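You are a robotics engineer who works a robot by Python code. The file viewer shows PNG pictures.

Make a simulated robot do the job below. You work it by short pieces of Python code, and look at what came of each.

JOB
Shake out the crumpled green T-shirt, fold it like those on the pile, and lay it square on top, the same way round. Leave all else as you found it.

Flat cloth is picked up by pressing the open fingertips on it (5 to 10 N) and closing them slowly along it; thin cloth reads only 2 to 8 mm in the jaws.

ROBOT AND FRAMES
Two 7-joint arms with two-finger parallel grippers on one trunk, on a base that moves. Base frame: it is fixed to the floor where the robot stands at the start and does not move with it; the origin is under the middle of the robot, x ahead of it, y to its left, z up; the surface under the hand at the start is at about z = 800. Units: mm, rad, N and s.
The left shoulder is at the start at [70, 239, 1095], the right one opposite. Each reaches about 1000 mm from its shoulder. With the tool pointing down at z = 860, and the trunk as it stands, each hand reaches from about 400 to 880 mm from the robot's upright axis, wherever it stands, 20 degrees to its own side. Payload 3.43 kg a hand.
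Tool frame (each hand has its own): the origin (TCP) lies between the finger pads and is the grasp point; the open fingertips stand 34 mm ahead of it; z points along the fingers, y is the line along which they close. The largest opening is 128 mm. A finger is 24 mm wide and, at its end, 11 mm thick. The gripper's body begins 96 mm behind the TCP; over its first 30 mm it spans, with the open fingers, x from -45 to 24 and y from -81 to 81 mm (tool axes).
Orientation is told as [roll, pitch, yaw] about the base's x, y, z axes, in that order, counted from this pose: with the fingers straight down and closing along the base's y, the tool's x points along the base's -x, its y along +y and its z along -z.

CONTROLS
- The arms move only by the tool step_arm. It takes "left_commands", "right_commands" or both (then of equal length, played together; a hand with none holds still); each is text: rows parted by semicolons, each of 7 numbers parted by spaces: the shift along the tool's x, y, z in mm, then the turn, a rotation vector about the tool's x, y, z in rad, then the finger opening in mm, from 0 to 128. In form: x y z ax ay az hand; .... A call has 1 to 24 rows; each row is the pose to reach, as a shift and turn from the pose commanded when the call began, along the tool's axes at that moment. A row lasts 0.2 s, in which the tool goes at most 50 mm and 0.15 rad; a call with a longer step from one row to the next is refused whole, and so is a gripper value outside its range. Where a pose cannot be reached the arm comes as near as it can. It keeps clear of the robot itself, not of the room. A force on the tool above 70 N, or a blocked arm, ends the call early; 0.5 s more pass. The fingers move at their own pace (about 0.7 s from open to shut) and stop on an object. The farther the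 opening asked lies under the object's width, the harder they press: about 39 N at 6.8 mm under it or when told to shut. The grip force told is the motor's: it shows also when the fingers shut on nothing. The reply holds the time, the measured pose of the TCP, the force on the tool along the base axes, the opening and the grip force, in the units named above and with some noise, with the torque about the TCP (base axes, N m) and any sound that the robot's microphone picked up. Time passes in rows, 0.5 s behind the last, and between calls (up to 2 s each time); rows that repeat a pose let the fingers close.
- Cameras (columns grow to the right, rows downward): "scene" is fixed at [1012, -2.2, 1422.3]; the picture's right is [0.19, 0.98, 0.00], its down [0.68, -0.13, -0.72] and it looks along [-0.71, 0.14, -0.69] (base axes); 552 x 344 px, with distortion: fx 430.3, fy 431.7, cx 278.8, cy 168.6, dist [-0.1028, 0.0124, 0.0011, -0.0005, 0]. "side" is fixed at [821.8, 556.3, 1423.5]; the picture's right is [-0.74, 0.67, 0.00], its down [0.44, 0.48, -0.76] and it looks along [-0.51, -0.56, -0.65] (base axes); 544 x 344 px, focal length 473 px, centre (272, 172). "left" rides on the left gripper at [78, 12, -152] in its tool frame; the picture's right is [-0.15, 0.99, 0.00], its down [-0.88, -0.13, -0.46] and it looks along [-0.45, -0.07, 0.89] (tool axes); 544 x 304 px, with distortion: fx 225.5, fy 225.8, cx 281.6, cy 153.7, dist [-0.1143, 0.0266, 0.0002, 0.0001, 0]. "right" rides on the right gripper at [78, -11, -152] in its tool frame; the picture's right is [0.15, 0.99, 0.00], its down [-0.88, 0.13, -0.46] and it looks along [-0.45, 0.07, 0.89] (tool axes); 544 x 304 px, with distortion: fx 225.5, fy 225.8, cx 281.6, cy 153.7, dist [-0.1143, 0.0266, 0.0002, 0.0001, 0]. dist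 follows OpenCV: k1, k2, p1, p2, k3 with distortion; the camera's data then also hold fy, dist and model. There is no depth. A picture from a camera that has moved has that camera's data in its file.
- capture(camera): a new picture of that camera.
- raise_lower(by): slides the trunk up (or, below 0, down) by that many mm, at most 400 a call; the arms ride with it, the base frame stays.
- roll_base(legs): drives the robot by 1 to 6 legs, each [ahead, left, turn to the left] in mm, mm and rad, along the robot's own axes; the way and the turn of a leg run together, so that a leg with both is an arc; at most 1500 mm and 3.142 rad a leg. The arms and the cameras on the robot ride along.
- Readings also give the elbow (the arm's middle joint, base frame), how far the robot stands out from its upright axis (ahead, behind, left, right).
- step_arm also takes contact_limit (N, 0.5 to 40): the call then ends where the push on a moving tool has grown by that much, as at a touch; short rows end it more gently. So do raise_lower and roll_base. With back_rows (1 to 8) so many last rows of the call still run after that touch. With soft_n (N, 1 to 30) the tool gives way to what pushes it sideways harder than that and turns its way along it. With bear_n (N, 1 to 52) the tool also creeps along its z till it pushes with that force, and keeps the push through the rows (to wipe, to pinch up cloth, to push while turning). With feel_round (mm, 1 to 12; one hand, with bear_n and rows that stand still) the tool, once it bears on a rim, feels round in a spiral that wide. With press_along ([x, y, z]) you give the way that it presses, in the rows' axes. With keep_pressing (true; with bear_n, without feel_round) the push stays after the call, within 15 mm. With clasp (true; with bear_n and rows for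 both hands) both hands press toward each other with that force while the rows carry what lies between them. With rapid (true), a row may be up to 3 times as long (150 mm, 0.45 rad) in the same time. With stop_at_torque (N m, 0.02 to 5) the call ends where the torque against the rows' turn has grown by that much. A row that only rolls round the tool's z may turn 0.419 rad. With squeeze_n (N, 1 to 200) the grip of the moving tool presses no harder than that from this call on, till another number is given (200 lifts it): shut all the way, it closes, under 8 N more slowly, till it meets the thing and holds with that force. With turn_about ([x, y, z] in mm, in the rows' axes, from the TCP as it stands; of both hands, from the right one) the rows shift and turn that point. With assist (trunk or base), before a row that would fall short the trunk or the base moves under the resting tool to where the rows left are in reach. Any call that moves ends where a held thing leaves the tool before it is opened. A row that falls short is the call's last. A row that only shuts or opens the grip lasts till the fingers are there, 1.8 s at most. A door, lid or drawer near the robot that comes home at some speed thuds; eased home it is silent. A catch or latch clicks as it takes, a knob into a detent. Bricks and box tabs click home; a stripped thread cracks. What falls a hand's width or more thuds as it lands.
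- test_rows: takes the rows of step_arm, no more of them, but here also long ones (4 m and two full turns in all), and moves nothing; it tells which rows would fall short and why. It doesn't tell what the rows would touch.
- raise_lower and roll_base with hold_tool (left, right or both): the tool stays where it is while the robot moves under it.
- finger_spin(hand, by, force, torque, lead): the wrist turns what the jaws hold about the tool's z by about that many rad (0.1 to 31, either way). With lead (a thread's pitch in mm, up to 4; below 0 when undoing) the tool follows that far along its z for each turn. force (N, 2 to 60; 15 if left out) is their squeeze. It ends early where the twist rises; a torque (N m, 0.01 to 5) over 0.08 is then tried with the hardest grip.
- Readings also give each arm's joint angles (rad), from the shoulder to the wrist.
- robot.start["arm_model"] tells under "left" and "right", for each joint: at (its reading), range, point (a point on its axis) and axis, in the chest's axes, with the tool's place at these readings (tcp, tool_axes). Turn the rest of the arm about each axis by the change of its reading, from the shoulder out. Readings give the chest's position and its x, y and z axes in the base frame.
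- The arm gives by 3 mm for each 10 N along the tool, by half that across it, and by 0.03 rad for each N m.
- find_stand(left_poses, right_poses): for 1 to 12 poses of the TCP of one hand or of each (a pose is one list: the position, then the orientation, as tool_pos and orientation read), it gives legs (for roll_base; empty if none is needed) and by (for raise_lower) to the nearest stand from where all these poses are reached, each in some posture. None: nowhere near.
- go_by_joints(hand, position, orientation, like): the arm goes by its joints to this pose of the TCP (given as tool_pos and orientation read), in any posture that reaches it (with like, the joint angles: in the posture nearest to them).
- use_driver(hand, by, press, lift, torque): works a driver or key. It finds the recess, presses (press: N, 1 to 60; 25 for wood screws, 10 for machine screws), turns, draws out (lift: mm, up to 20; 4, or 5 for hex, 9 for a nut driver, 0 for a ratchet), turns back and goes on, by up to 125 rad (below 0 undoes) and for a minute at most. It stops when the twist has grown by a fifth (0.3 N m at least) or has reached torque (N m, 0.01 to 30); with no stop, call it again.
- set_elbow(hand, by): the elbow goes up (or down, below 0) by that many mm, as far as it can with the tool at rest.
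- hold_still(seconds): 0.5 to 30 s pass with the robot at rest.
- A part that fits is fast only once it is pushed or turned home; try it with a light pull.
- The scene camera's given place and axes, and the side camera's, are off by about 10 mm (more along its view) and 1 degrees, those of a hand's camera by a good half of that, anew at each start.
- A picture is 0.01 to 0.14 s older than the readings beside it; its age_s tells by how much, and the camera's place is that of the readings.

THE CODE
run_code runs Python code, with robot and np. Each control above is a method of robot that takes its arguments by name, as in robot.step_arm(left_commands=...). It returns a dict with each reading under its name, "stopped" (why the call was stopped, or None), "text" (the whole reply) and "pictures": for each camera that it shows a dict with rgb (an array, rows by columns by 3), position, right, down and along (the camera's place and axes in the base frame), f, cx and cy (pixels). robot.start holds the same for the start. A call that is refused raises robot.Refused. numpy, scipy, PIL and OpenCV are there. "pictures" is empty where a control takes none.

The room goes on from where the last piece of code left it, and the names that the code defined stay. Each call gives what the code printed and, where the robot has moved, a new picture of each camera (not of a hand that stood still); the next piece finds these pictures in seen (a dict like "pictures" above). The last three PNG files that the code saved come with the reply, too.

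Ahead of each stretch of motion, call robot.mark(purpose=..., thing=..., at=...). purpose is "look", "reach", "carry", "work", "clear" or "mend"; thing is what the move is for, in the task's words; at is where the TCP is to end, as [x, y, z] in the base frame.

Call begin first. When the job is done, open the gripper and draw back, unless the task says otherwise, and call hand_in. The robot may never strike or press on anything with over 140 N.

Request:
begin()

```text
The code runs in /workdir/runs/start0.
time: 0.0
left_tool_pos: [452.6, 371.1, 960.5]
left_orientation: [-0.001, 0.003, 0.001]
left_wrist_force: [-1.1, -0.3, -1.5]
left_wrist_torque: [-0.02, 0.02, 0.02]
left_gripper_width: 127.9
left_grasp_force: 0.1
left_joint angles: [1.246, 1.131, -0.829, 2.199, 1.726, -2.009, 1.051]
left_elbow: [274.6, 619.2, 1052.4]
right_tool_pos: [425.7, -118.8, 1015.5]
right_orientation: [-0.002, 0.0, 0.001]
right_wrist_force: [0.6, -0.3, -0.7]
right_wrist_torque: [-0.01, -0.03, 0.01]
right_gripper_width: 127.6
right_grasp_force: 0.1
right_joint angles: [1.845, 0.599, -1.391, 2.232, 1.955, -1.689, 1.677]
right_elbow: [425.7, -455.6, 1200.8]
trunk travel left (down, up): [-575.0, 365.0]
robot x, y, heading: [-0.7, -4.2, 0.003]
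stands out: [513.0, 299.0, 702.0, 526.0]
chest position: [6.0, 0.7, 1094.5]
chest axes: [[1.0, 0.0, -0.0035], [0.0, 1.0, -0.0009], [0.0035, 0.0009, 1.0]]
at 0 s; pictures: scene, right, left, side
```

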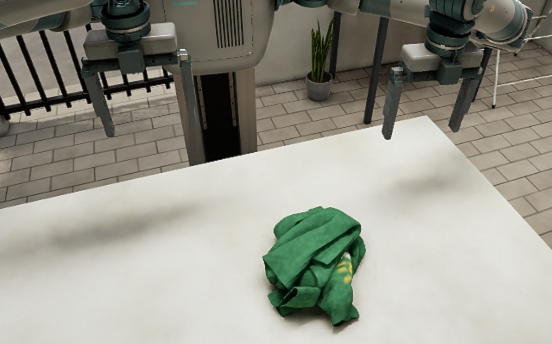

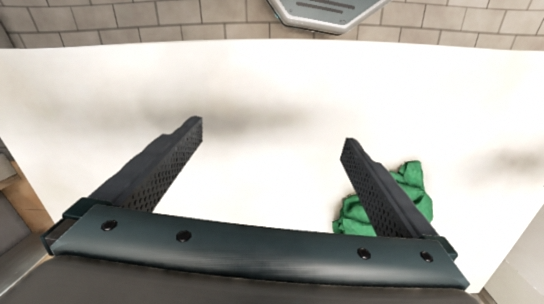

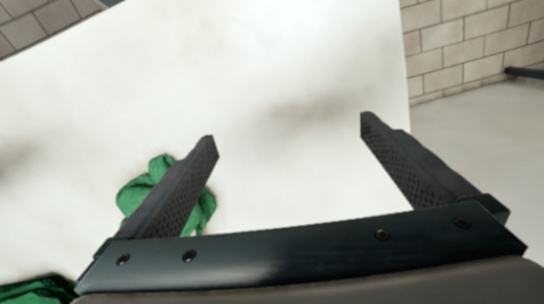

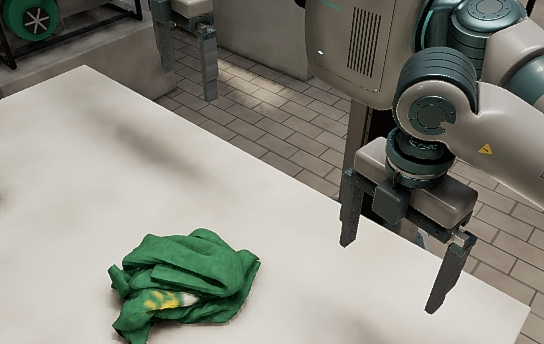

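```python
import numpy as np, cv2, json
from PIL import Image
s=robot.start
for k,v in s.items():
    if k not in('pictures','text'): print(k, v if k!='arm_model' else json.dumps(v,default=lambda o:o.tolist()))
for k,p in s['pictures'].items():
    print(k,{a:b for a,b in p.items() if a!='rgb'},p['rgb'].shape)
def save(p,name,sc=2):
    im=Image.fromarray(p['rgb']); im=im.resize((im.width*sc,im.height*sc),Image.BICUBIC); im.save(name)
for k in ['scene','side','left']:
    save(s['pictures'][k],k+'.png')
```

```text
stopped None
time 0.0
left_tool_pos [452.6, 371.1, 960.5]
left_orientation [-0.001, 0.003, 0.001]
left_wrist_force [-1.1, -0.3, -1.5]
left_wrist_torque [-0.02, 0.02, 0.02]
left_gripper_width 127.9
left_grasp_force 0.1
left_joint angles [1.246, 1.131, -0.829, 2.199, 1.726, -2.009, 1.051]
left_elbow [274.6, 619.2, 1052.4]
right_tool_pos [425.7, -118.8, 1015.5]
right_orientation [-0.002, 0.0, 0.001]
right_wrist_force [0.6, -0.3, -0.7]
right_wrist_torque [-0.01, -0.03, 0.01]
right_gripper_width 127.6
right_grasp_force 0.1
right_joint angles [1.845, 0.599, -1.391, 2.232, 1.955, -1.689, 1.677]
right_elbow [425.7, -455.6, 1200.8]
trunk travel left (down, up) [-575.0, 365.0]
robot x, y, heading [-0.7, -4.2, 0.003]
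stands out [513.0, 299.0, 702.0, 526.0]
chest position [6.0, 0.7, 1094.5]
chest axes [[1.0, 0.0, -0.0035], [0.0, 1.0, -0.0009], [0.0035, 0.0009, 1.0]]
arm_model {"left": {"at": [1.24686, 1.13167, -0.82973, 2.19877, 1.72543, -2.00922, 1.05034], "range": [[-1.15192, 2.96706], [-0.40143, 2.56563], [-2.56563, 2.56563], [0.03491, 2.51327], [-2.86234, 2.86234], [-2.00713, 2.00713], [-3.00197, 3.00197]], "point": [[66.2, 162.3, 0.7], [66.2, 238.4, 0.8], [118.0, 354.8, -16.3], [266.7, 616.0, -42.2], [341.8, 549.2, 8.5], [444.3, 369.3, 106.1], [444.6, 369.4, 51.1]], "axis": [[0.0, -1.0, -0.0009], [0.3149, -0.0009, 0.9491], [-0.4036, -0.9052, 0.1331], [0.3476, -0.2862, -0.8929], [-0.4478, 0.786, -0.4263], [-0.8675, -0.4974, -0.0057], [-0.006, -0.0011, 1.0]], "slides": [false, false, false, false, false, false, false], "tcp": [445.7, 369.6, -129.9], "tool_axes": [[-1.0, -0.0001, -0.006], [-0.0002, 1.0, 0.0011], [0.006, 0.0011, -1.0]]}, "right": {"at": [1.84394, 0.59865, -1.3905, 2.23263, 1.95425, -1.68878, 1.67813], "range": [[-1.15192, 2.96706], [-0.40143, 2.56563], [-2.56563, 2.56563], [0.03491, 2.51327], [-2.86234, 2.86234], [-2.00713, 2.00713], [-3.00197, 3.00197]], "point": [[66.2, -164.3, 0.4], [66.2, -240.4, 0.4], [168.3, -312.9, 29.3], [422.4, -455.4, 107.4], [441.1, -347.3, 132.4], [416.8, -121.3, 159.4], [417.1, -121.3, 104.4]], "axis": [[0.0, -1.0, -0.0009], [0.2732, 0.0009, -0.962], [0.7947, -0.5637, 0.2251], [-0.366, -0.149, 0.9186], [-0.1063, 0.9873, 0.1178], [0.9943, 0.1063, 0.0061], [0.006, 0.0008, -1.0]], "slides": [false, false, false, false, false, false, false], "tcp": [418.2, -121.1, -76.6], "tool_axes": [[-1.0, 0.0008, -0.006], [0.0008, 1.0, 0.0008], [0.006, 0.0008, -1.0]]}}
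scene {'position': array([1012. ,   -2.2, 1422.3]), 'right': array([0.1938, 0.981 , 0.    ]), 'down': array([ 0.6782, -0.134 , -0.7225]), 'along': array([-0.7088,  0.14  , -0.6913]), 'f': 430.3, 'cx': 278.8, 'cy': 168.6, 'fy': 431.7, 'dist': array([-0.1028,  0.0124,  0.0011, -0.0005,  0.    ]), 'model': 'radial', 'age_s': 0.019} (344, 552, 3)
right {'position': array([ 348.3, -130.2, 1166.9]), 'right': array([-1.443e-01,  9.895e-01, -1.000e-04]), 'down': array([0.881 , 0.1286, 0.4553]), 'along': array([ 0.4506,  0.0656, -0.8903]), 'f': 225.5, 'cx': 281.6, 'cy': 153.7, 'fy': 225.8, 'dist': array([-1.143e-01,  2.660e-02,  2.000e-04,  1.000e-04,  0.000e+00]), 'model': 'radial', 'age_s': 0.048} (304, 544, 3)
left {'position': array([ 375.1,  382.6, 1112.3]), 'right': array([1.468e-01, 9.891e-01, 9.000e-04]), 'down': array([ 0.8805, -0.131 ,  0.4556]), 'along': array([ 0.4508, -0.0661, -0.8902]), 'f': 225.5, 'cx': 281.6, 'cy': 153.7, 'fy': 225.8, 'dist': array([-1.143e-01,  2.660e-02,  2.000e-04,  1.000e-04,  0.000e+00]), 'model': 'radial', 'age_s': 0.016} (304, 544, 3)
side {'position': array([ 821.8,  556.3, 1423.5]), 'right': array([-0.7419,  0.6705,  0.    ]), 'down': array([ 0.4353,  0.4817, -0.7606]), 'along': array([-0.51  , -0.5643, -0.6493]), 'f': 472.6, 'cx': 272.0, 'cy': 172.0, 'age_s': 0.028} (344, 544, 3)
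at 0 s; pictures: scene.png, side.png, left.png
```

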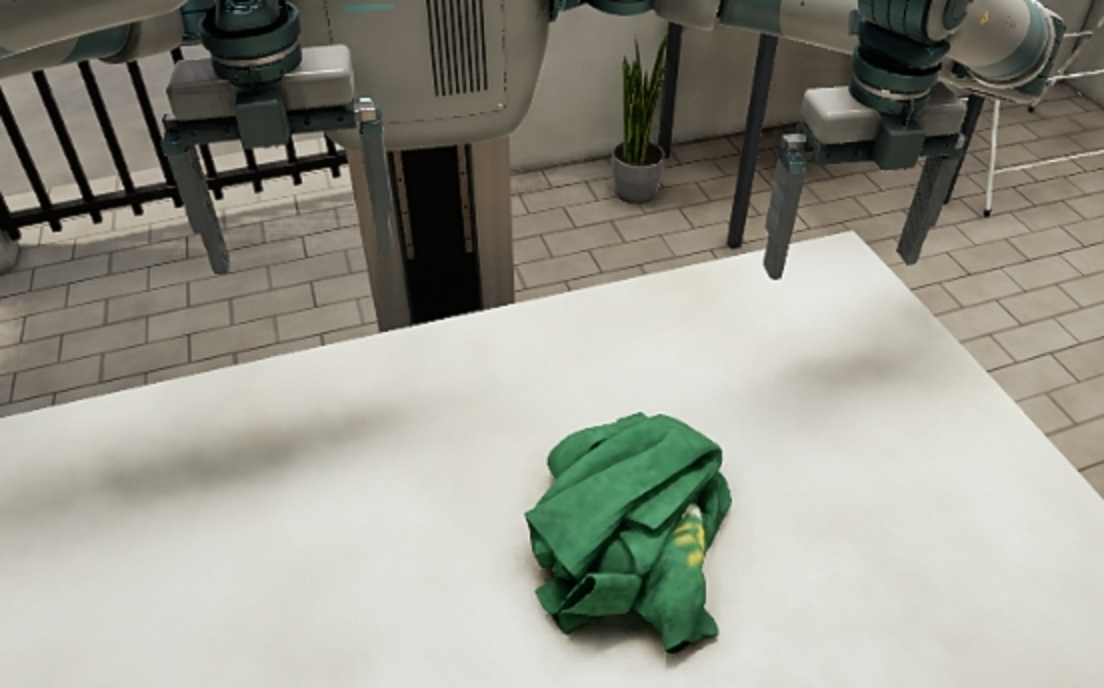

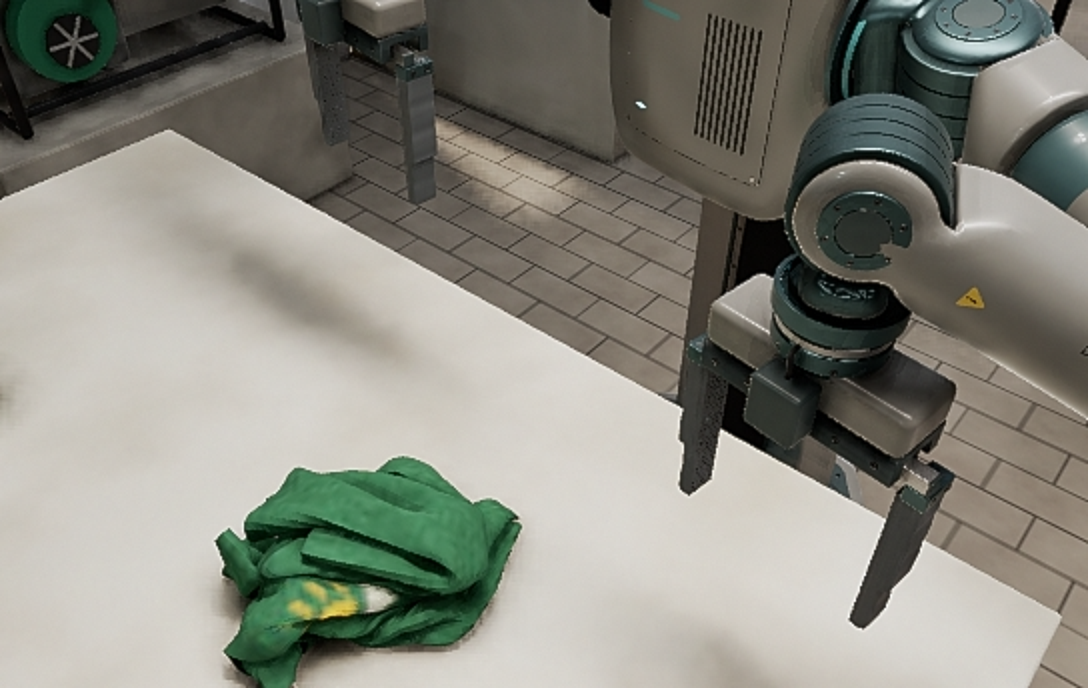

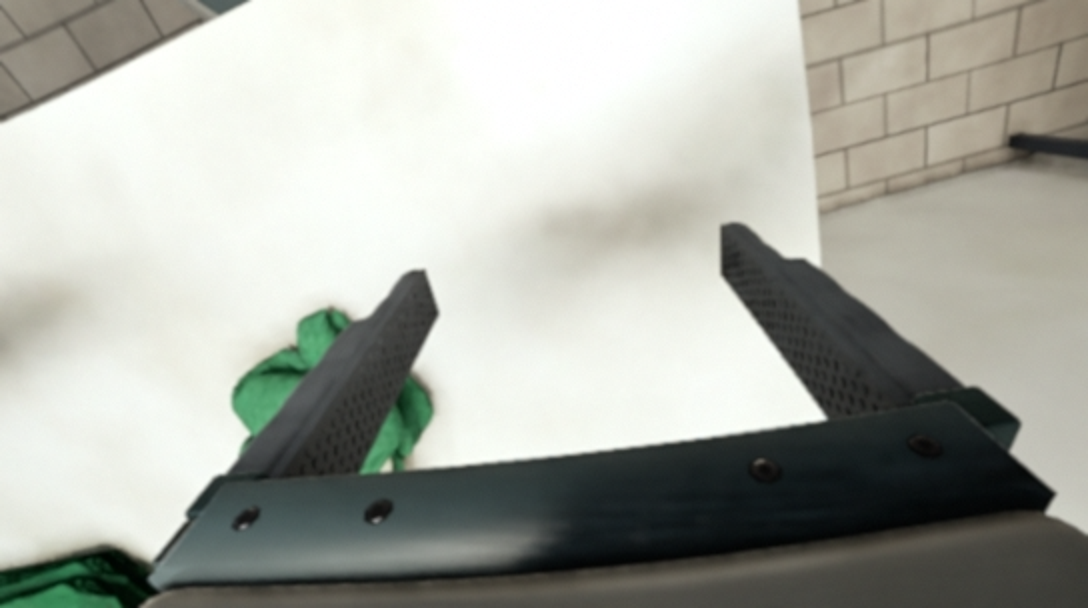

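```python
from scipy.spatial.transform import Rotation as Rot
def Kd(p):
    K=np.array([[p['f'],0,p['cx']],[0,p.get('fy',p['f']),p['cy']],[0,0,1.]])
    d=np.array(p.get('dist',np.zeros(5)),float)
    return K,d
def Rc(p): return np.array([p['right'],p['down'],p['along']],float)
def ray(p,u,v):
    K,d=Kd(p)
    x=cv2.undistortPointsIter(np.array([[[u,v]]],float),K,d,None,None,(cv2.TERM_CRITERIA_COUNT|cv2.TERM_CRITERIA_EPS,100,1e-9))[0,0]
    r=Rc(p).T@np.array([x[0],x[1],1.]); return r/np.linalg.norm(r)
def onz(p,u,v,z=800):
    r=ray(p,u,v); o=np.array(p['position'],float); return o+r*(z-o[2])/r[2]
def proj(p,P):
    P=np.atleast_2d(np.array(P,float)); K,d=Kd(p)
    c=(P-np.array(p['position']))@Rc(p).T
    x=c[:,0]/c[:,2]; y=c[:,1]/c[:,2]; r2=x*x+y*y
    k=1+d[0]*r2+d[1]*r2**2+d[4]*r2**3
    xd=x*k+2*d[2]*x*y+d[3]*(r2+2*x*x); yd=y*k+d[2]*(r2+2*y*y)+2*d[3]*x*y
    uv=np.stack([K[0,0]*xd+K[0,2],K[1,1]*yd+K[1,2]],1)
    uv[c[:,2]<=0]=-1e4
    return uv
def tri(obs):
    A=np.zeros((3,3));b=np.zeros(3);L=[]
    for p,u,v in obs:
        r=ray(p,u,v);o=np.array(p['position'],float);M=np.eye(3)-np.outer(r,r);A+=M;b+=M@o;L.append((M,o))
    X=np.linalg.solve(A,b); return X,[round(float(np.linalg.norm(M@(X-o))),1) for M,o in L]
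def ortho(p,x0=200,x1=1200,y0=-800,y1=700,z=800,res=1.5,grid=100):
    # picture: up=+x, left=+y
    xs=np.arange(x1,x0,-res); ys=np.arange(y1,y0,-res)
    X,Y=np.meshgrid(xs,ys,indexing='ij')
    uv=proj(p,np.stack([X.ravel(),Y.ravel(),np.full(X.size,z)],1)).reshape(X.shape+(2,)).astype(np.float32)
    im=cv2.remap(np.ascontiguousarray(p['rgb']),uv[...,0],uv[...,1],cv2.INTER_CUBIC)
    if grid:
        ov=im.copy()
        for x in range(int(np.ceil(x0/grid)*grid),int(x1)+1,grid):
            r=int(round((x1-x)/res)); cv2.line(ov,(0,r),(im.shape[1],r),(255,0,0),1)
        for y in range(int(np.ceil(y0/grid)*grid),int(y1)+1,grid):
            c=int(round((y1-y)/res)); cv2.line(ov,(c,0),(c,im.shape[0]),(255,0,0),1)
        im=cv2.addWeighted(ov,0.3,im,0.7,0)
        for x in range(int(np.ceil(x0/grid)*grid),int(x1)+1,grid):
            r=int(round((x1-x)/res)); cv2.putText(im,str(x),(2,r-2),0,0.4,(0,0,255),1)
        for y in range(int(np.ceil(y0/grid)*grid),int(y1)+1,grid):
            c=int(round((y1-y)/res)); cv2.putText(im,str(y),(c+2,12),0,0.4,(0,0,255),1)
    return im
P0=s['pictures']
for k in ['scene','side','left']:
    Image.fromarray(ortho(P0[k])).save('o_'+k+'.png')
print(onz(P0['scene'],425,116),onz(P0['side'],530,306),onz(P0['side'],84,65))
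print(onz(P0['left'],0,285),onz(P0['left'],55,273),onz(P0['left'],75,283))
```

```text
[261.4696864  509.32624791 800.        ] [251.18663668 511.83621972 800.        ] [ 412.1913656 -672.2670183  800.       ]
[ 810.80319707 -440.80380131  800.        ] [ 783.67989779 -257.64874809  800.        ] [ 827.53745548 -228.29271806  800.        ]
at 0 s; pictures: o_scene.png, o_side.png, o_left.png
```

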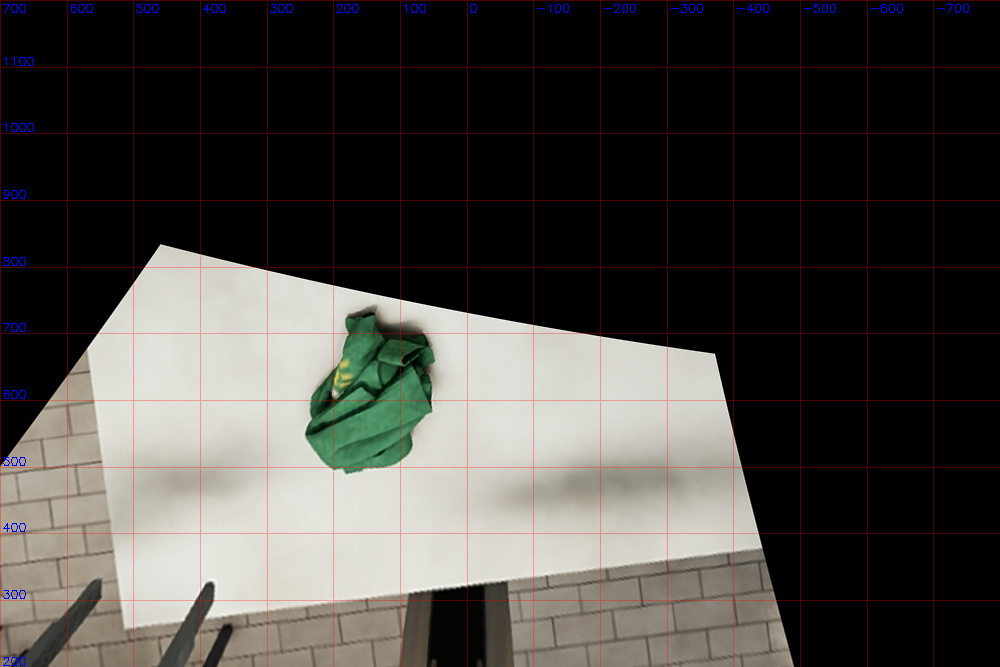

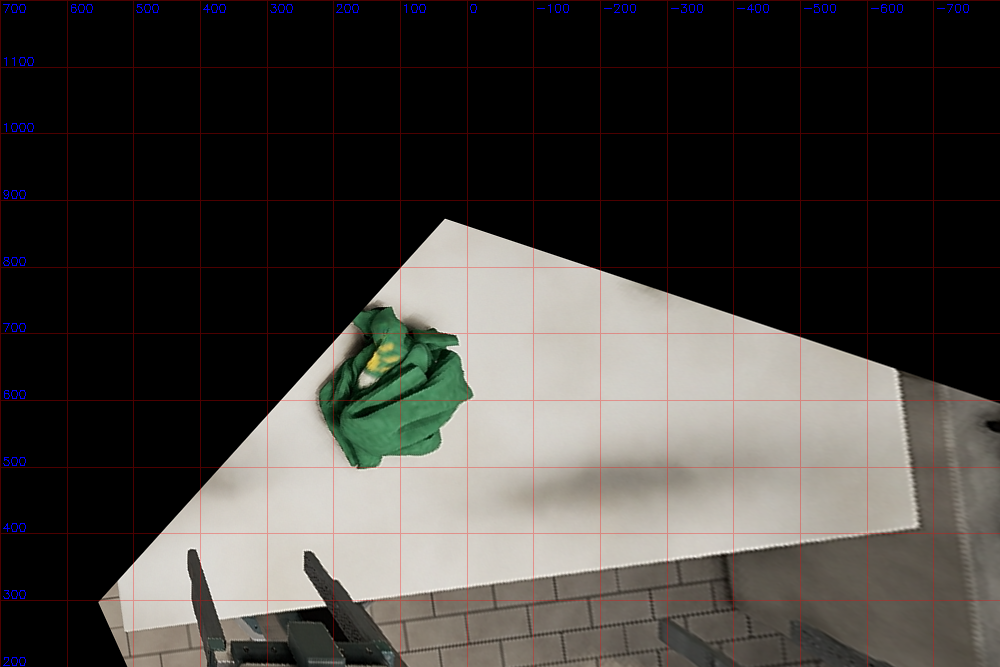

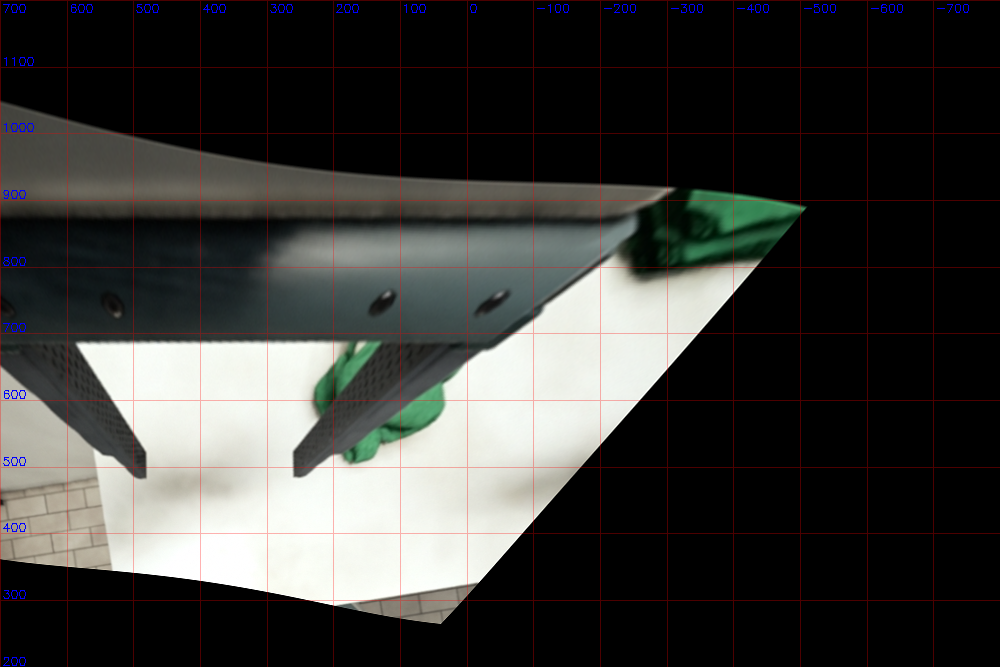

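```python
R0=np.diag([-1.,1.,-1.])
def ori2R(o): return Rot.from_euler('xyz',o).as_matrix()@R0
def R2ori(R): return Rot.from_matrix(R@R0.T).as_euler('xyz')
ST={'r':dict(s)}
def upd(r):
    for k,v in r.items():
        if k not in('pictures','text'): ST['r'][k]=v
    return r
GR={'left':128.,'right':128.}
def cur(h):
    r=ST['r']; return np.array(r[h+'_tool_pos'],float),ori2R(r[h+'_orientation'])
def rows_from(h,poses):
    p0,Ra=cur(h); out=[]
    for p,R,g in poses:
        d=Ra.T@(np.array(p)-p0); rv=Rot.from_matrix(Ra.T@R).as_rotvec()
        out.append(' '.join('%.2f'%x for x in d)+' '+' '.join('%.4f'%x for x in rv)+' %.1f'%g)
    return '; '.join(out)
def show(r,hands=('left','right')):
    print('t',r.get('time'),'stopped',r.get('stopped'))
    for h in hands:
        if h+'_tool_pos' in r:
            print(' ',h,r[h+'_tool_pos'],r[h+'_orientation'],'F',r.get(h+'_wrist_force'),'w',r.get(h+'_gripper_width'),'g',r.get(h+'_grasp_force'),'elb',r.get(h+'_elbow'))
    known=('left_','right_','time','trunk travel','robot x','stands out','chest')
    for l in r.get('text','').split('\n'):
        if l and not l.startswith(known): print('  >',l)
from scipy.spatial.transform import Slerp
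from scipy.interpolate import PchipInterpolator
def dense(h,wps,start=None):
    # wps: list of (pos, ori or R or None, grip or None) -> smooth function of s in [0,len(wps)]
    p0,Ra=cur(h) if start is None else start[:2]
    P=[p0];Rs=[Ra];G=[GR[h] if start is None else start[2]]
    for w in wps:
        w=list(w)+[None]*(3-len(w))
        P.append(P[-1] if w[0] is None else np.array(w[0],float))
        o=w[1]
        Rs.append(Rs[-1] if o is None else (np.array(o) if np.ndim(o)==2 else ori2R(o)))
        G.append(G[-1] if w[2] is None else w[2])
    return np.array(P),Rs,np.array(G,float)
def plan(left=None,right=None,v=40.,w=0.12,nmin=1,ease=True):
    D={h:dense(h,x) for h,x in (('left',left),('right',right)) if x}
    n=len(next(iter(D.values()))[0])
    seg=np.full(n-1,1e-3)
    for P,Rs,G in D.values():
        for i in range(n-1):
            seg[i]=max(seg[i],np.linalg.norm(P[i+1]-P[i])/v,Rot.from_matrix(Rs[i].T@Rs[i+1]).magnitude()/w,abs(G[i+1]-G[i])/45.)
    T=np.r_[0,np.cumsum(seg)]
    tt=np.linspace(0,T[-1],600); F={}; cost=np.zeros(599)
    for h,(P,Rs,G) in D.items():
        fp=PchipInterpolator(T,P); fr=Slerp(T,Rot.from_matrix(np.array(Rs))); F[h]=(fp,fr,G)
        pp=fp(tt); rr=fr(np.clip(tt,0,T[-1]))
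        cost=np.maximum(cost,np.maximum(np.linalg.norm(np.diff(pp,axis=0),axis=1)/v,(rr[:-1].inv()*rr[1:]).magnitude()/w))
        cost=np.maximum(cost,np.abs(np.diff(np.interp(tt,T,G)))/45.)
    C=np.r_[0,np.cumsum(cost+1e-9)]
    N=max(nmin,int(np.ceil(C[-1]+(1.0 if ease and C[-1]>2 else 0))))
    wt=np.ones(N)
    if ease and N>3: wt[0]=wt[-1]=0.5
    u=np.cumsum(wt)/wt.sum()*C[-1]; ts=np.clip(np.interp(u,C,tt),0,T[-1])
    return {h:[(fp(t),fr(t).as_matrix(),float(np.interp(t,T,G))) for t in ts] for h,(fp,fr,G) in F.items()}
def run(pl,**kw):
    N=len(next(iter(pl.values()))); r=None
    k=int(np.ceil(N/24)); m=int(np.ceil(N/k))
    for i in range(0,N,m):
        a={h+'_commands':rows_from(h,ps[i:i+m]) for h,ps in pl.items()}
        r=upd(robot.step_arm(**a,**kw))
        for h,ps in pl.items(): GR[h]=ps[min(i+m,N)-1][2]
        if r.get('stopped'): break
    return r
def test(pl):
    N=len(next(iter(pl.values())))
    idx=sorted(set(np.linspace(0,N-1,min(N,24)).round().astype(int)))
    a={h+'_commands':rows_from(h,[ps[i] for i in idx]) for h,ps in pl.items()}
    r=robot.test_rows(**a); print(N,'rows:',r['text']); return r
def move(left=None,right=None,v=40.,w=0.12,nmin=1,**kw):
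    r=run(plan(left,right,v,w,nmin),**kw); show(r); return r
pl=plan(right=[((740,-360,1060),(0,-0.1,0.0))])
r=test(pl)
```

```text
11 rows: every row is in reach
at 0 s; pictures: scene, side
```

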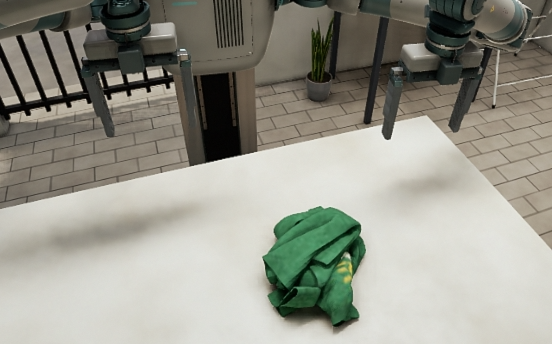

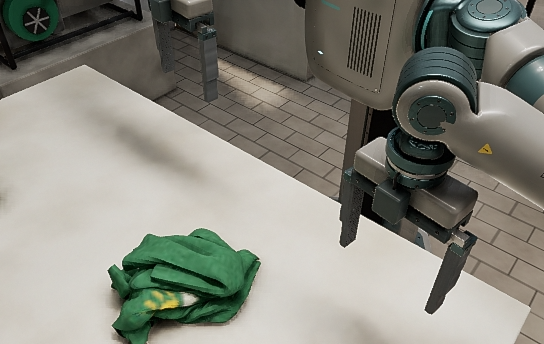

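```python
robot.mark(purpose="look",thing="the pile of folded T-shirts",at=[760,-360,1040])
r=move(right=[((760,-360,1040),(0,-0.15,0.0))])
PP1=robot.capture(camera='right')['pictures']['right']
save(PP1,'a.png')
Image.fromarray(ortho(PP1,600,1250,-750,0,z=830,res=0.8)).save('b.png')
```

```text
t 3.8 stopped None
  left [452.4, 370.7, 960.6] [-0.003, 0.003, 0.001] F [-0.2, -0.6, 0.4] w 127.9 g 0.1 elb [274.6, 619.2, 1052.4]
  right [755.5, -363.5, 1043.0] [0.002, -0.145, -0.001] F [0.6, 0.1, -0.1] w 127.6 g 0.1 elb [415.1, -479.9, 1176.9]
  > right joints allow a turn about the tool's z of: [2.443, -3.316]
at 4 s; pictures: scene, right, side, a.png, b.png
```

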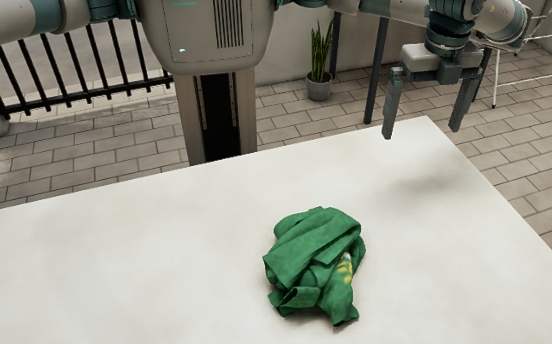

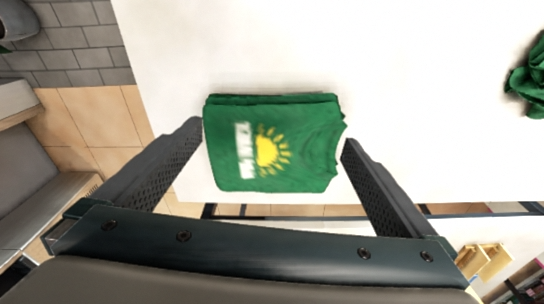

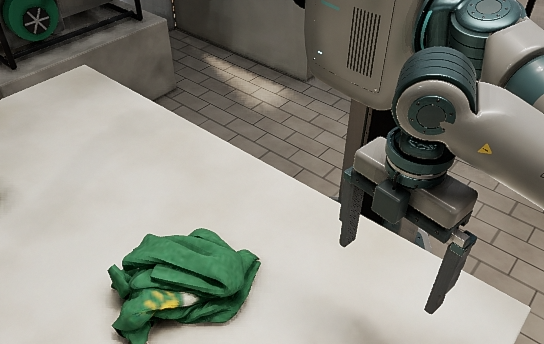

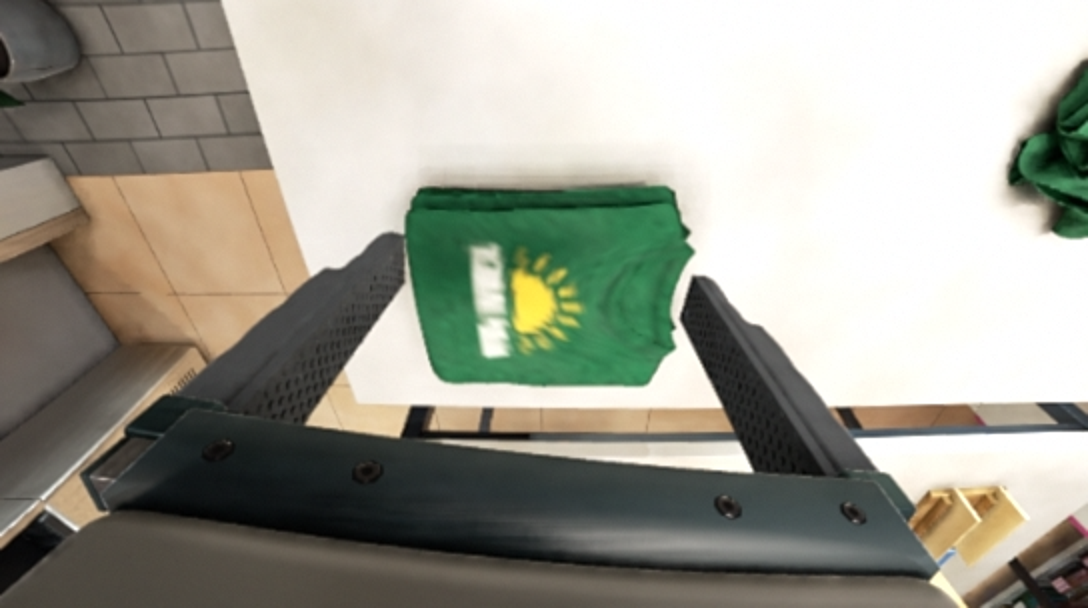

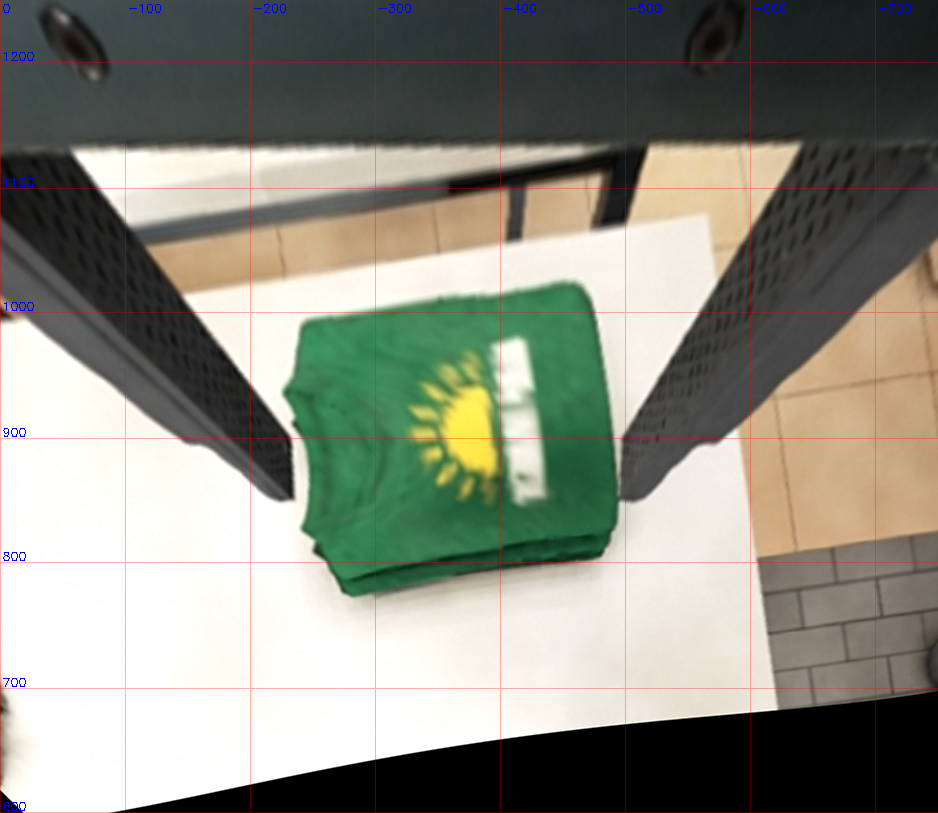

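```python
def cap(c,n=4):
    ims=[];
    for i in range(n):
        r=robot.capture(camera=c); p=r['pictures'][c]; ims.append(p['rgb'].astype(float))
    upd(r)
    p=dict(p); p['rgb']=np.clip(np.mean(ims,0),0,255).astype(np.uint8); return p
def crop(p,u0,v0,u1,v1,name,sc=None,gam=0.7,ticks=20):
    im=p['rgb'][v0:v1,u0:u1].astype(float)/255
    im=(im**gam*255).astype(np.uint8)
    sc=sc or int(min(1100/(u1-u0),900/(v1-v0)))
    im=cv2.resize(im,None,fx=sc,fy=sc,interpolation=cv2.INTER_CUBIC)
    if ticks:
        for u in range(int(np.ceil(u0/ticks)*ticks),u1,ticks):
            c=int((u-u0+0.5)*sc); cv2.line(im,(c,0),(c,8),(255,0,0),1); cv2.putText(im,str(u),(c-12,20),0,0.4,(255,0,0),1)
        for v in range(int(np.ceil(v0/ticks)*ticks),v1,ticks):
            c=int((v-v0+0.5)*sc); cv2.line(im,(0,c),(8,c),(255,0,0),1); cv2.putText(im,str(v),(10,c+4),0,0.4,(255,0,0),1)
    Image.fromarray(im).save(name); return sc
PP1=cap('right'); print(ST['r']['right_tool_pos'],ST['r']['right_orientation'],ST['r']['chest position'],ST['r']['chest axes'],PP1['position'])
print(crop(PP1,185,75,365,205,'a.png'))
S0=cap('scene'); D0=cap('side')
print(crop(S0,245,195,385,340,'b.png'),crop(D0,95,215,275,344,'c.png'))
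```

```text
[755.5, -363.5, 1043.0] [0.002, -0.145, -0.001] [4.0, 1.3, 1093.0] [[1.0, 0.0, -0.004], [0.0, 1.0, -0.0004], [0.004, 0.0004, 1.0]] [ 658.4 -375.3 1181.4]
6
6 6
at 4 s; pictures: a.png, b.png, c.png
```

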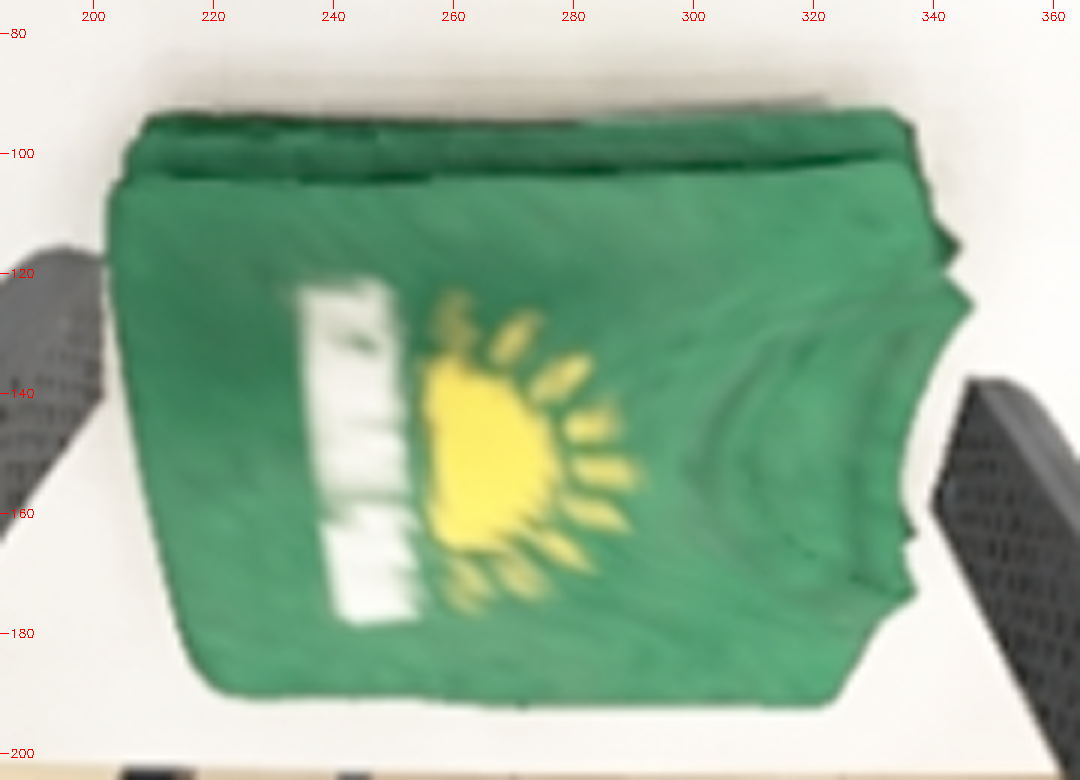

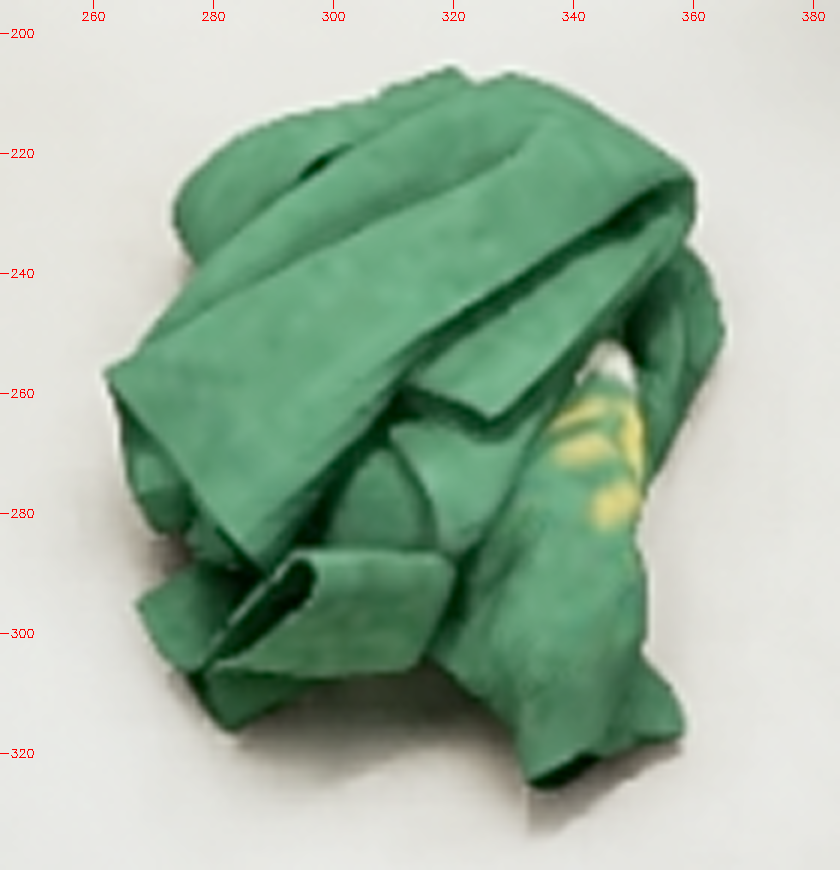

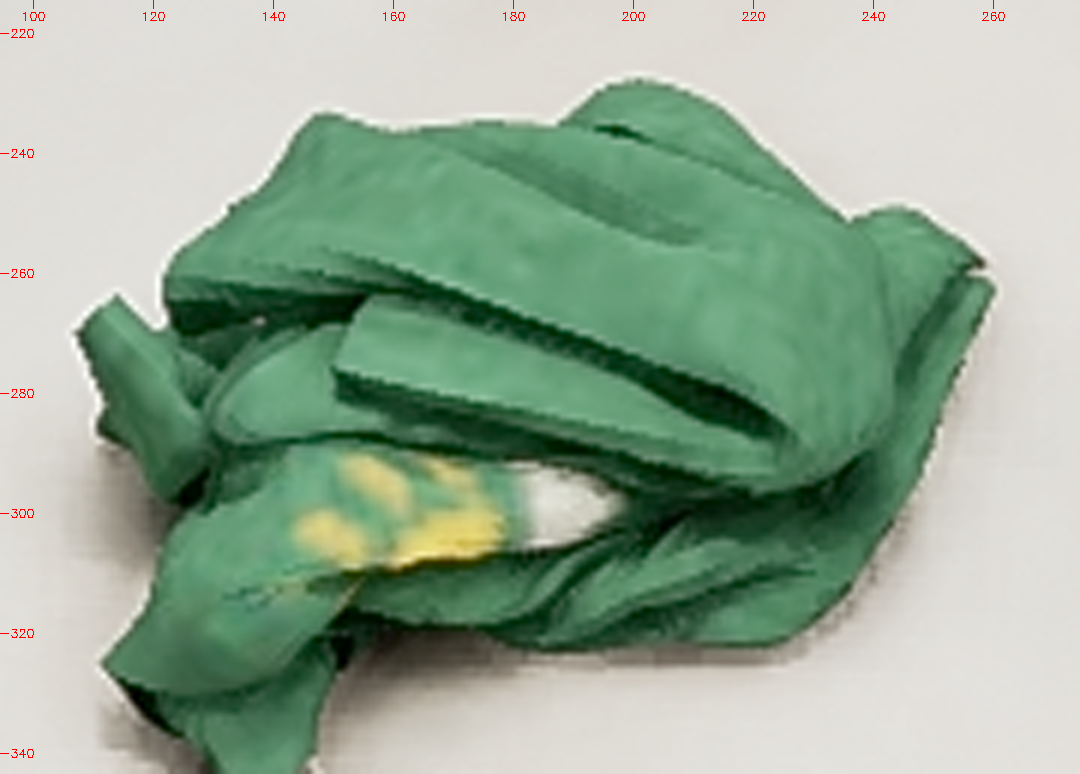

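```python
pts={'A':((263,257),(148,234)),'B':((287,288),(122,262)),'C':((327,264),(151,277)),'D':((310,258),(156,264)),'E':((359,224),(226,295)),'white':((346,252),(198,299)),'ray':((346,279),(149,304)),'sl':((296,287),(108,270)),'tip':((334,325),(112,325)),'near':((320,206),(259,260))}
for k,(a,b) in pts.items():
    X,e=tri([(S0,*a),(D0,*b)]); print(k,X.round(),e)
X,e=tri([(S0,425,116),(D0,530,306)]);print('table corner',X,e)
print(onz(PP1,177,200.5),onz(PP1,540,200.5),onz(PP1,111,0))
# fingertips check
for c,p in (('scene',S0),('side',D0)):
    pL,RL=cur('left')
    print(c,proj(p,[pL+RL@[0,sg*69,34] for sg in(-1,1)]).round(1))
crop(S0,370,90,480,150,'a.png'); crop(D0,320,220,470,325,'b.png')
```

```text
A [628.  49. 862.] [0.4, 0.4]
B [688.  74. 863.] [1.0, 1.0]
C [672. 138. 881.] [1.2, 1.2]
D [653. 118. 874.] [1.4, 1.4]
E [600. 218. 861.] [6.0, 6.0]
white [631. 186. 839.] [1.6, 1.6]
ray [694. 163. 864.] [1.5, 1.5]
sl [708.  85. 883.] [5.9, 5.9]
tip [743. 134. 828.] [0.6, 0.6]
near [506. 177. 816.] [1.6, 1.6]
table corner [253.17339166 512.58114653 797.33210216] [3.4, 3.4]
[1113.35248222 -584.43252866  800.        ] [967.50618461 373.92898696 800.        ] [ 684.70191968 -641.42069867  800.        ]
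scene [[382.4 134.5]
 [450.  126.1]]
side [[346.6 240.1]
 [432.5 303.9]]
at 4 s; pictures: a.png, b.png
```

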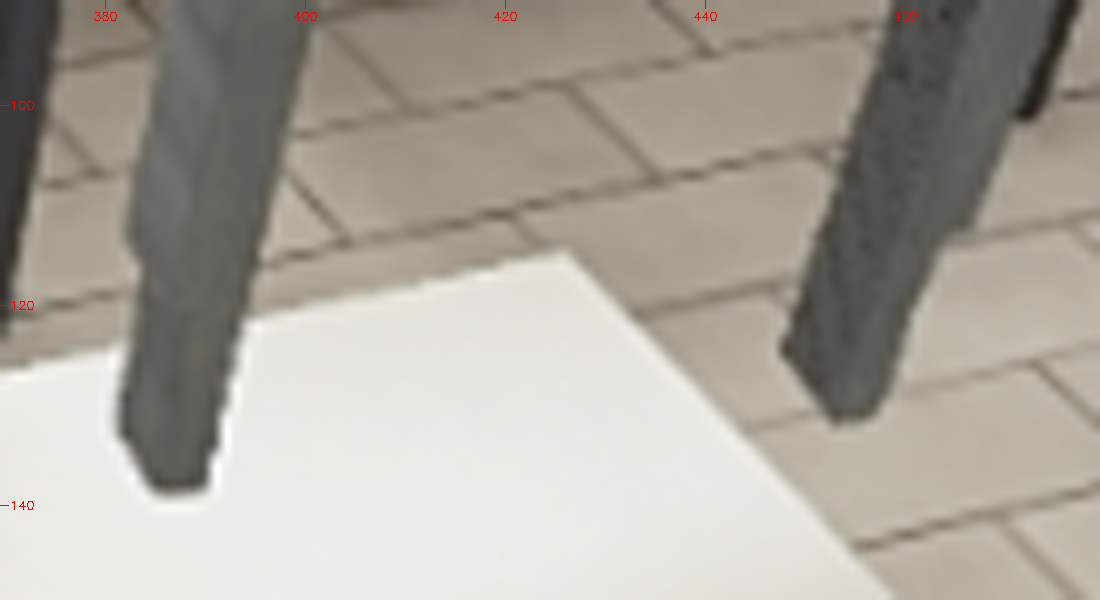

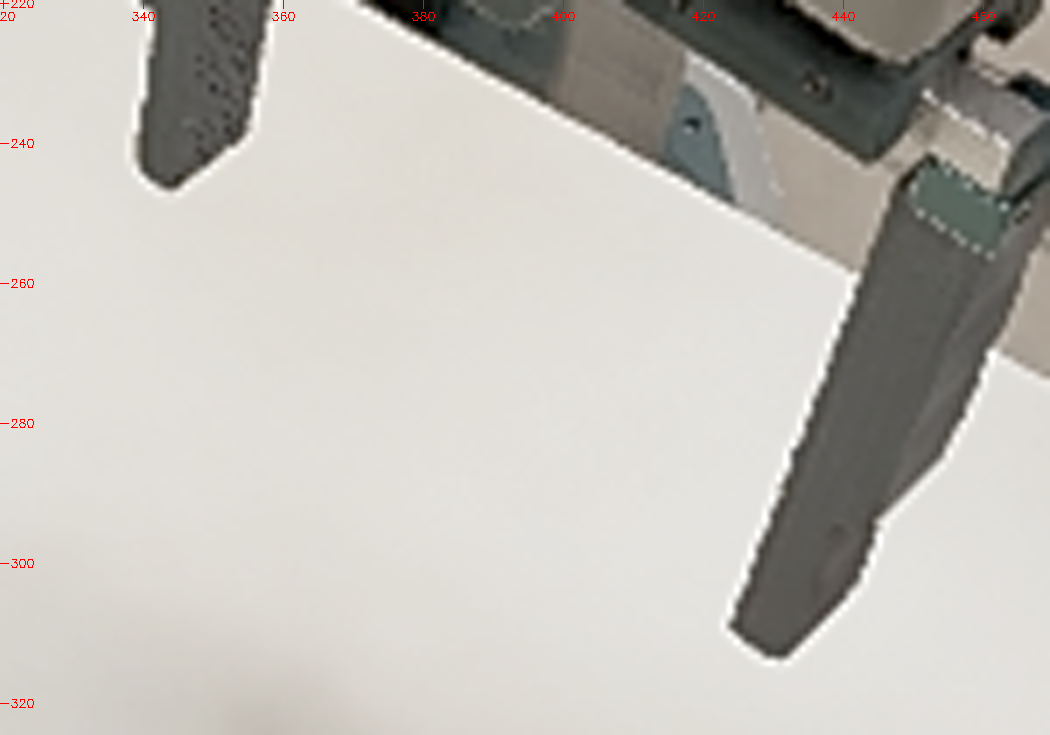

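```python
CAMOFF={'left':np.array([78,12,-152.]),'right':np.array([78,-11,-152.])}
o=(0,-0.3,1.55); R=ori2R(o); p=np.array([665,-100,1075])-R@CAMOFF['right']; print(p)
pl=plan(right=[(p,o)]); test(pl)
robot.mark(purpose="reach",thing="hem of the crumpled green T-shirt",at=[float(x) for x in p])
r=run(pl); show(r)
H1=cap('right'); print(crop(H1,140,0,420,230,'a.png'))
for k,(a,b) in pts.items():
    X,e=tri([(S0,*a),(D0,*b)]); print(k,proj(H1,X).round())
```

```text
[656.48601546  19.63823448 952.83942977]
14 rows: every row is in reach
t 7.8 stopped None
  left [452.4, 371.4, 960.3] [-0.003, 0.003, 0.001] F [-0.4, -0.6, -0.6] w 127.9 g 0.1 elb [274.6, 619.2, 1052.4]
  right [659.2, 21.9, 949.0] [-0.003, -0.297, 1.549] F [-0.1, 0.0, -0.2] w 127.6 g 0.0 elb [489.4, -334.0, 1104.5]
  > right joints allow a turn about the tool's z of: [4.014, -2.443]
3
A [[310. 120.]]
B [[257. 131.]]
C [[264. 179.]]
D [[281. 166.]]
E [[306. 204.]]
white [[291. 181.]]
ray [[250. 179.]]
sl [[237. 148.]]
tip [[221. 144.]]
near [[363. 174.]]
at 8 s; pictures: scene, right, side, a.png
```

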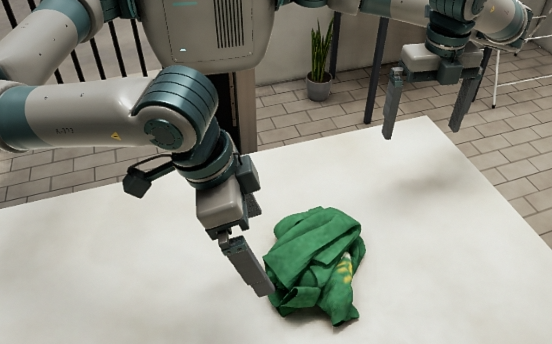

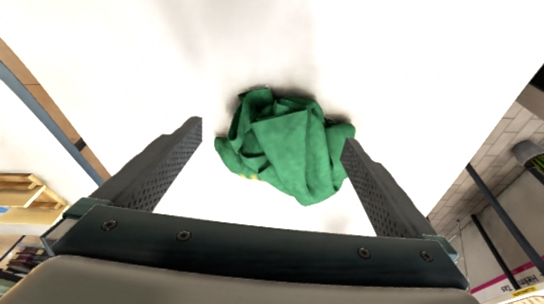

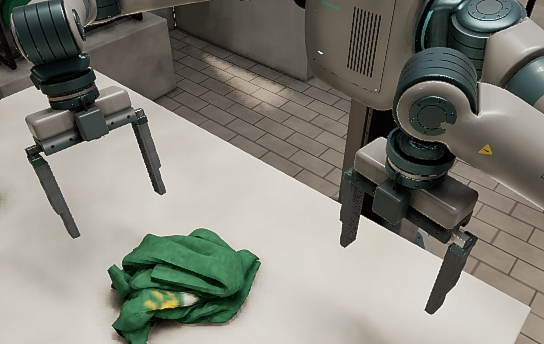

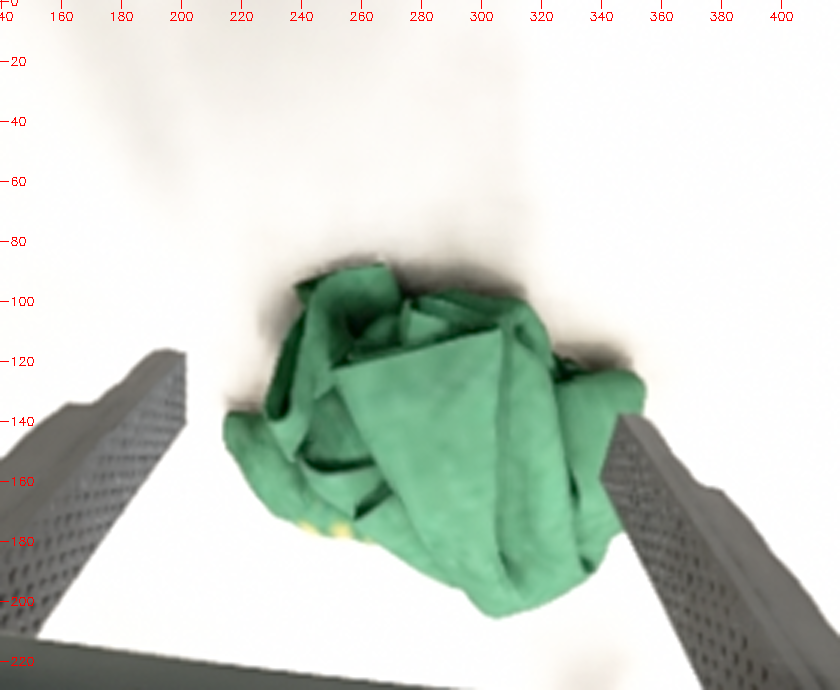

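```python
def enh(p,u0,v0,u1,v1,name,lo=10,hi=200,sc=None,ticks=10):
    g=p['rgb'][v0:v1,u0:u1,1].astype(float)
    g=np.clip((g-lo)/(hi-lo),0,1)
    sc=sc or int(min(1100/(u1-u0),900/(v1-v0)))
    g=cv2.resize(g,None,fx=sc,fy=sc,interpolation=cv2.INTER_LANCZOS4)
    g=np.clip(g+0.9*(g-cv2.GaussianBlur(g,(0,0),sc*2.5)),0,1)
    im=np.repeat((g*255).astype(np.uint8)[...,None],3,2).copy()
    for u in range(int(np.ceil(u0/ticks)*ticks),u1,ticks):
        c=int((u-u0+0.5)*sc); cv2.line(im,(c,0),(c,8),(255,0,0),1); cv2.putText(im,str(u),(c-12,20),0,0.4,(255,0,0),1)
    for v in range(int(np.ceil(v0/ticks)*ticks),v1,ticks):
        c=int((v-v0+0.5)*sc); cv2.line(im,(0,c),(8,c),(255,0,0),1); cv2.putText(im,str(v),(10,c+4),0,0.4,(255,0,0),1)
    Image.fromarray(im).save(name); return sc
H1=cap('right',8)
print(enh(H1,205,80,365,210,'a.png',0,190))
print(enh(S0,255,200,375,335,'b.png',0,160))
print(enh(D0,100,220,270,344,'c.png',0,160))
print(H1['position'])
```

```text
6
6
6
[ 668.4  -95.9 1072.9]
at 8 s; pictures: a.png, b.png, c.png
```

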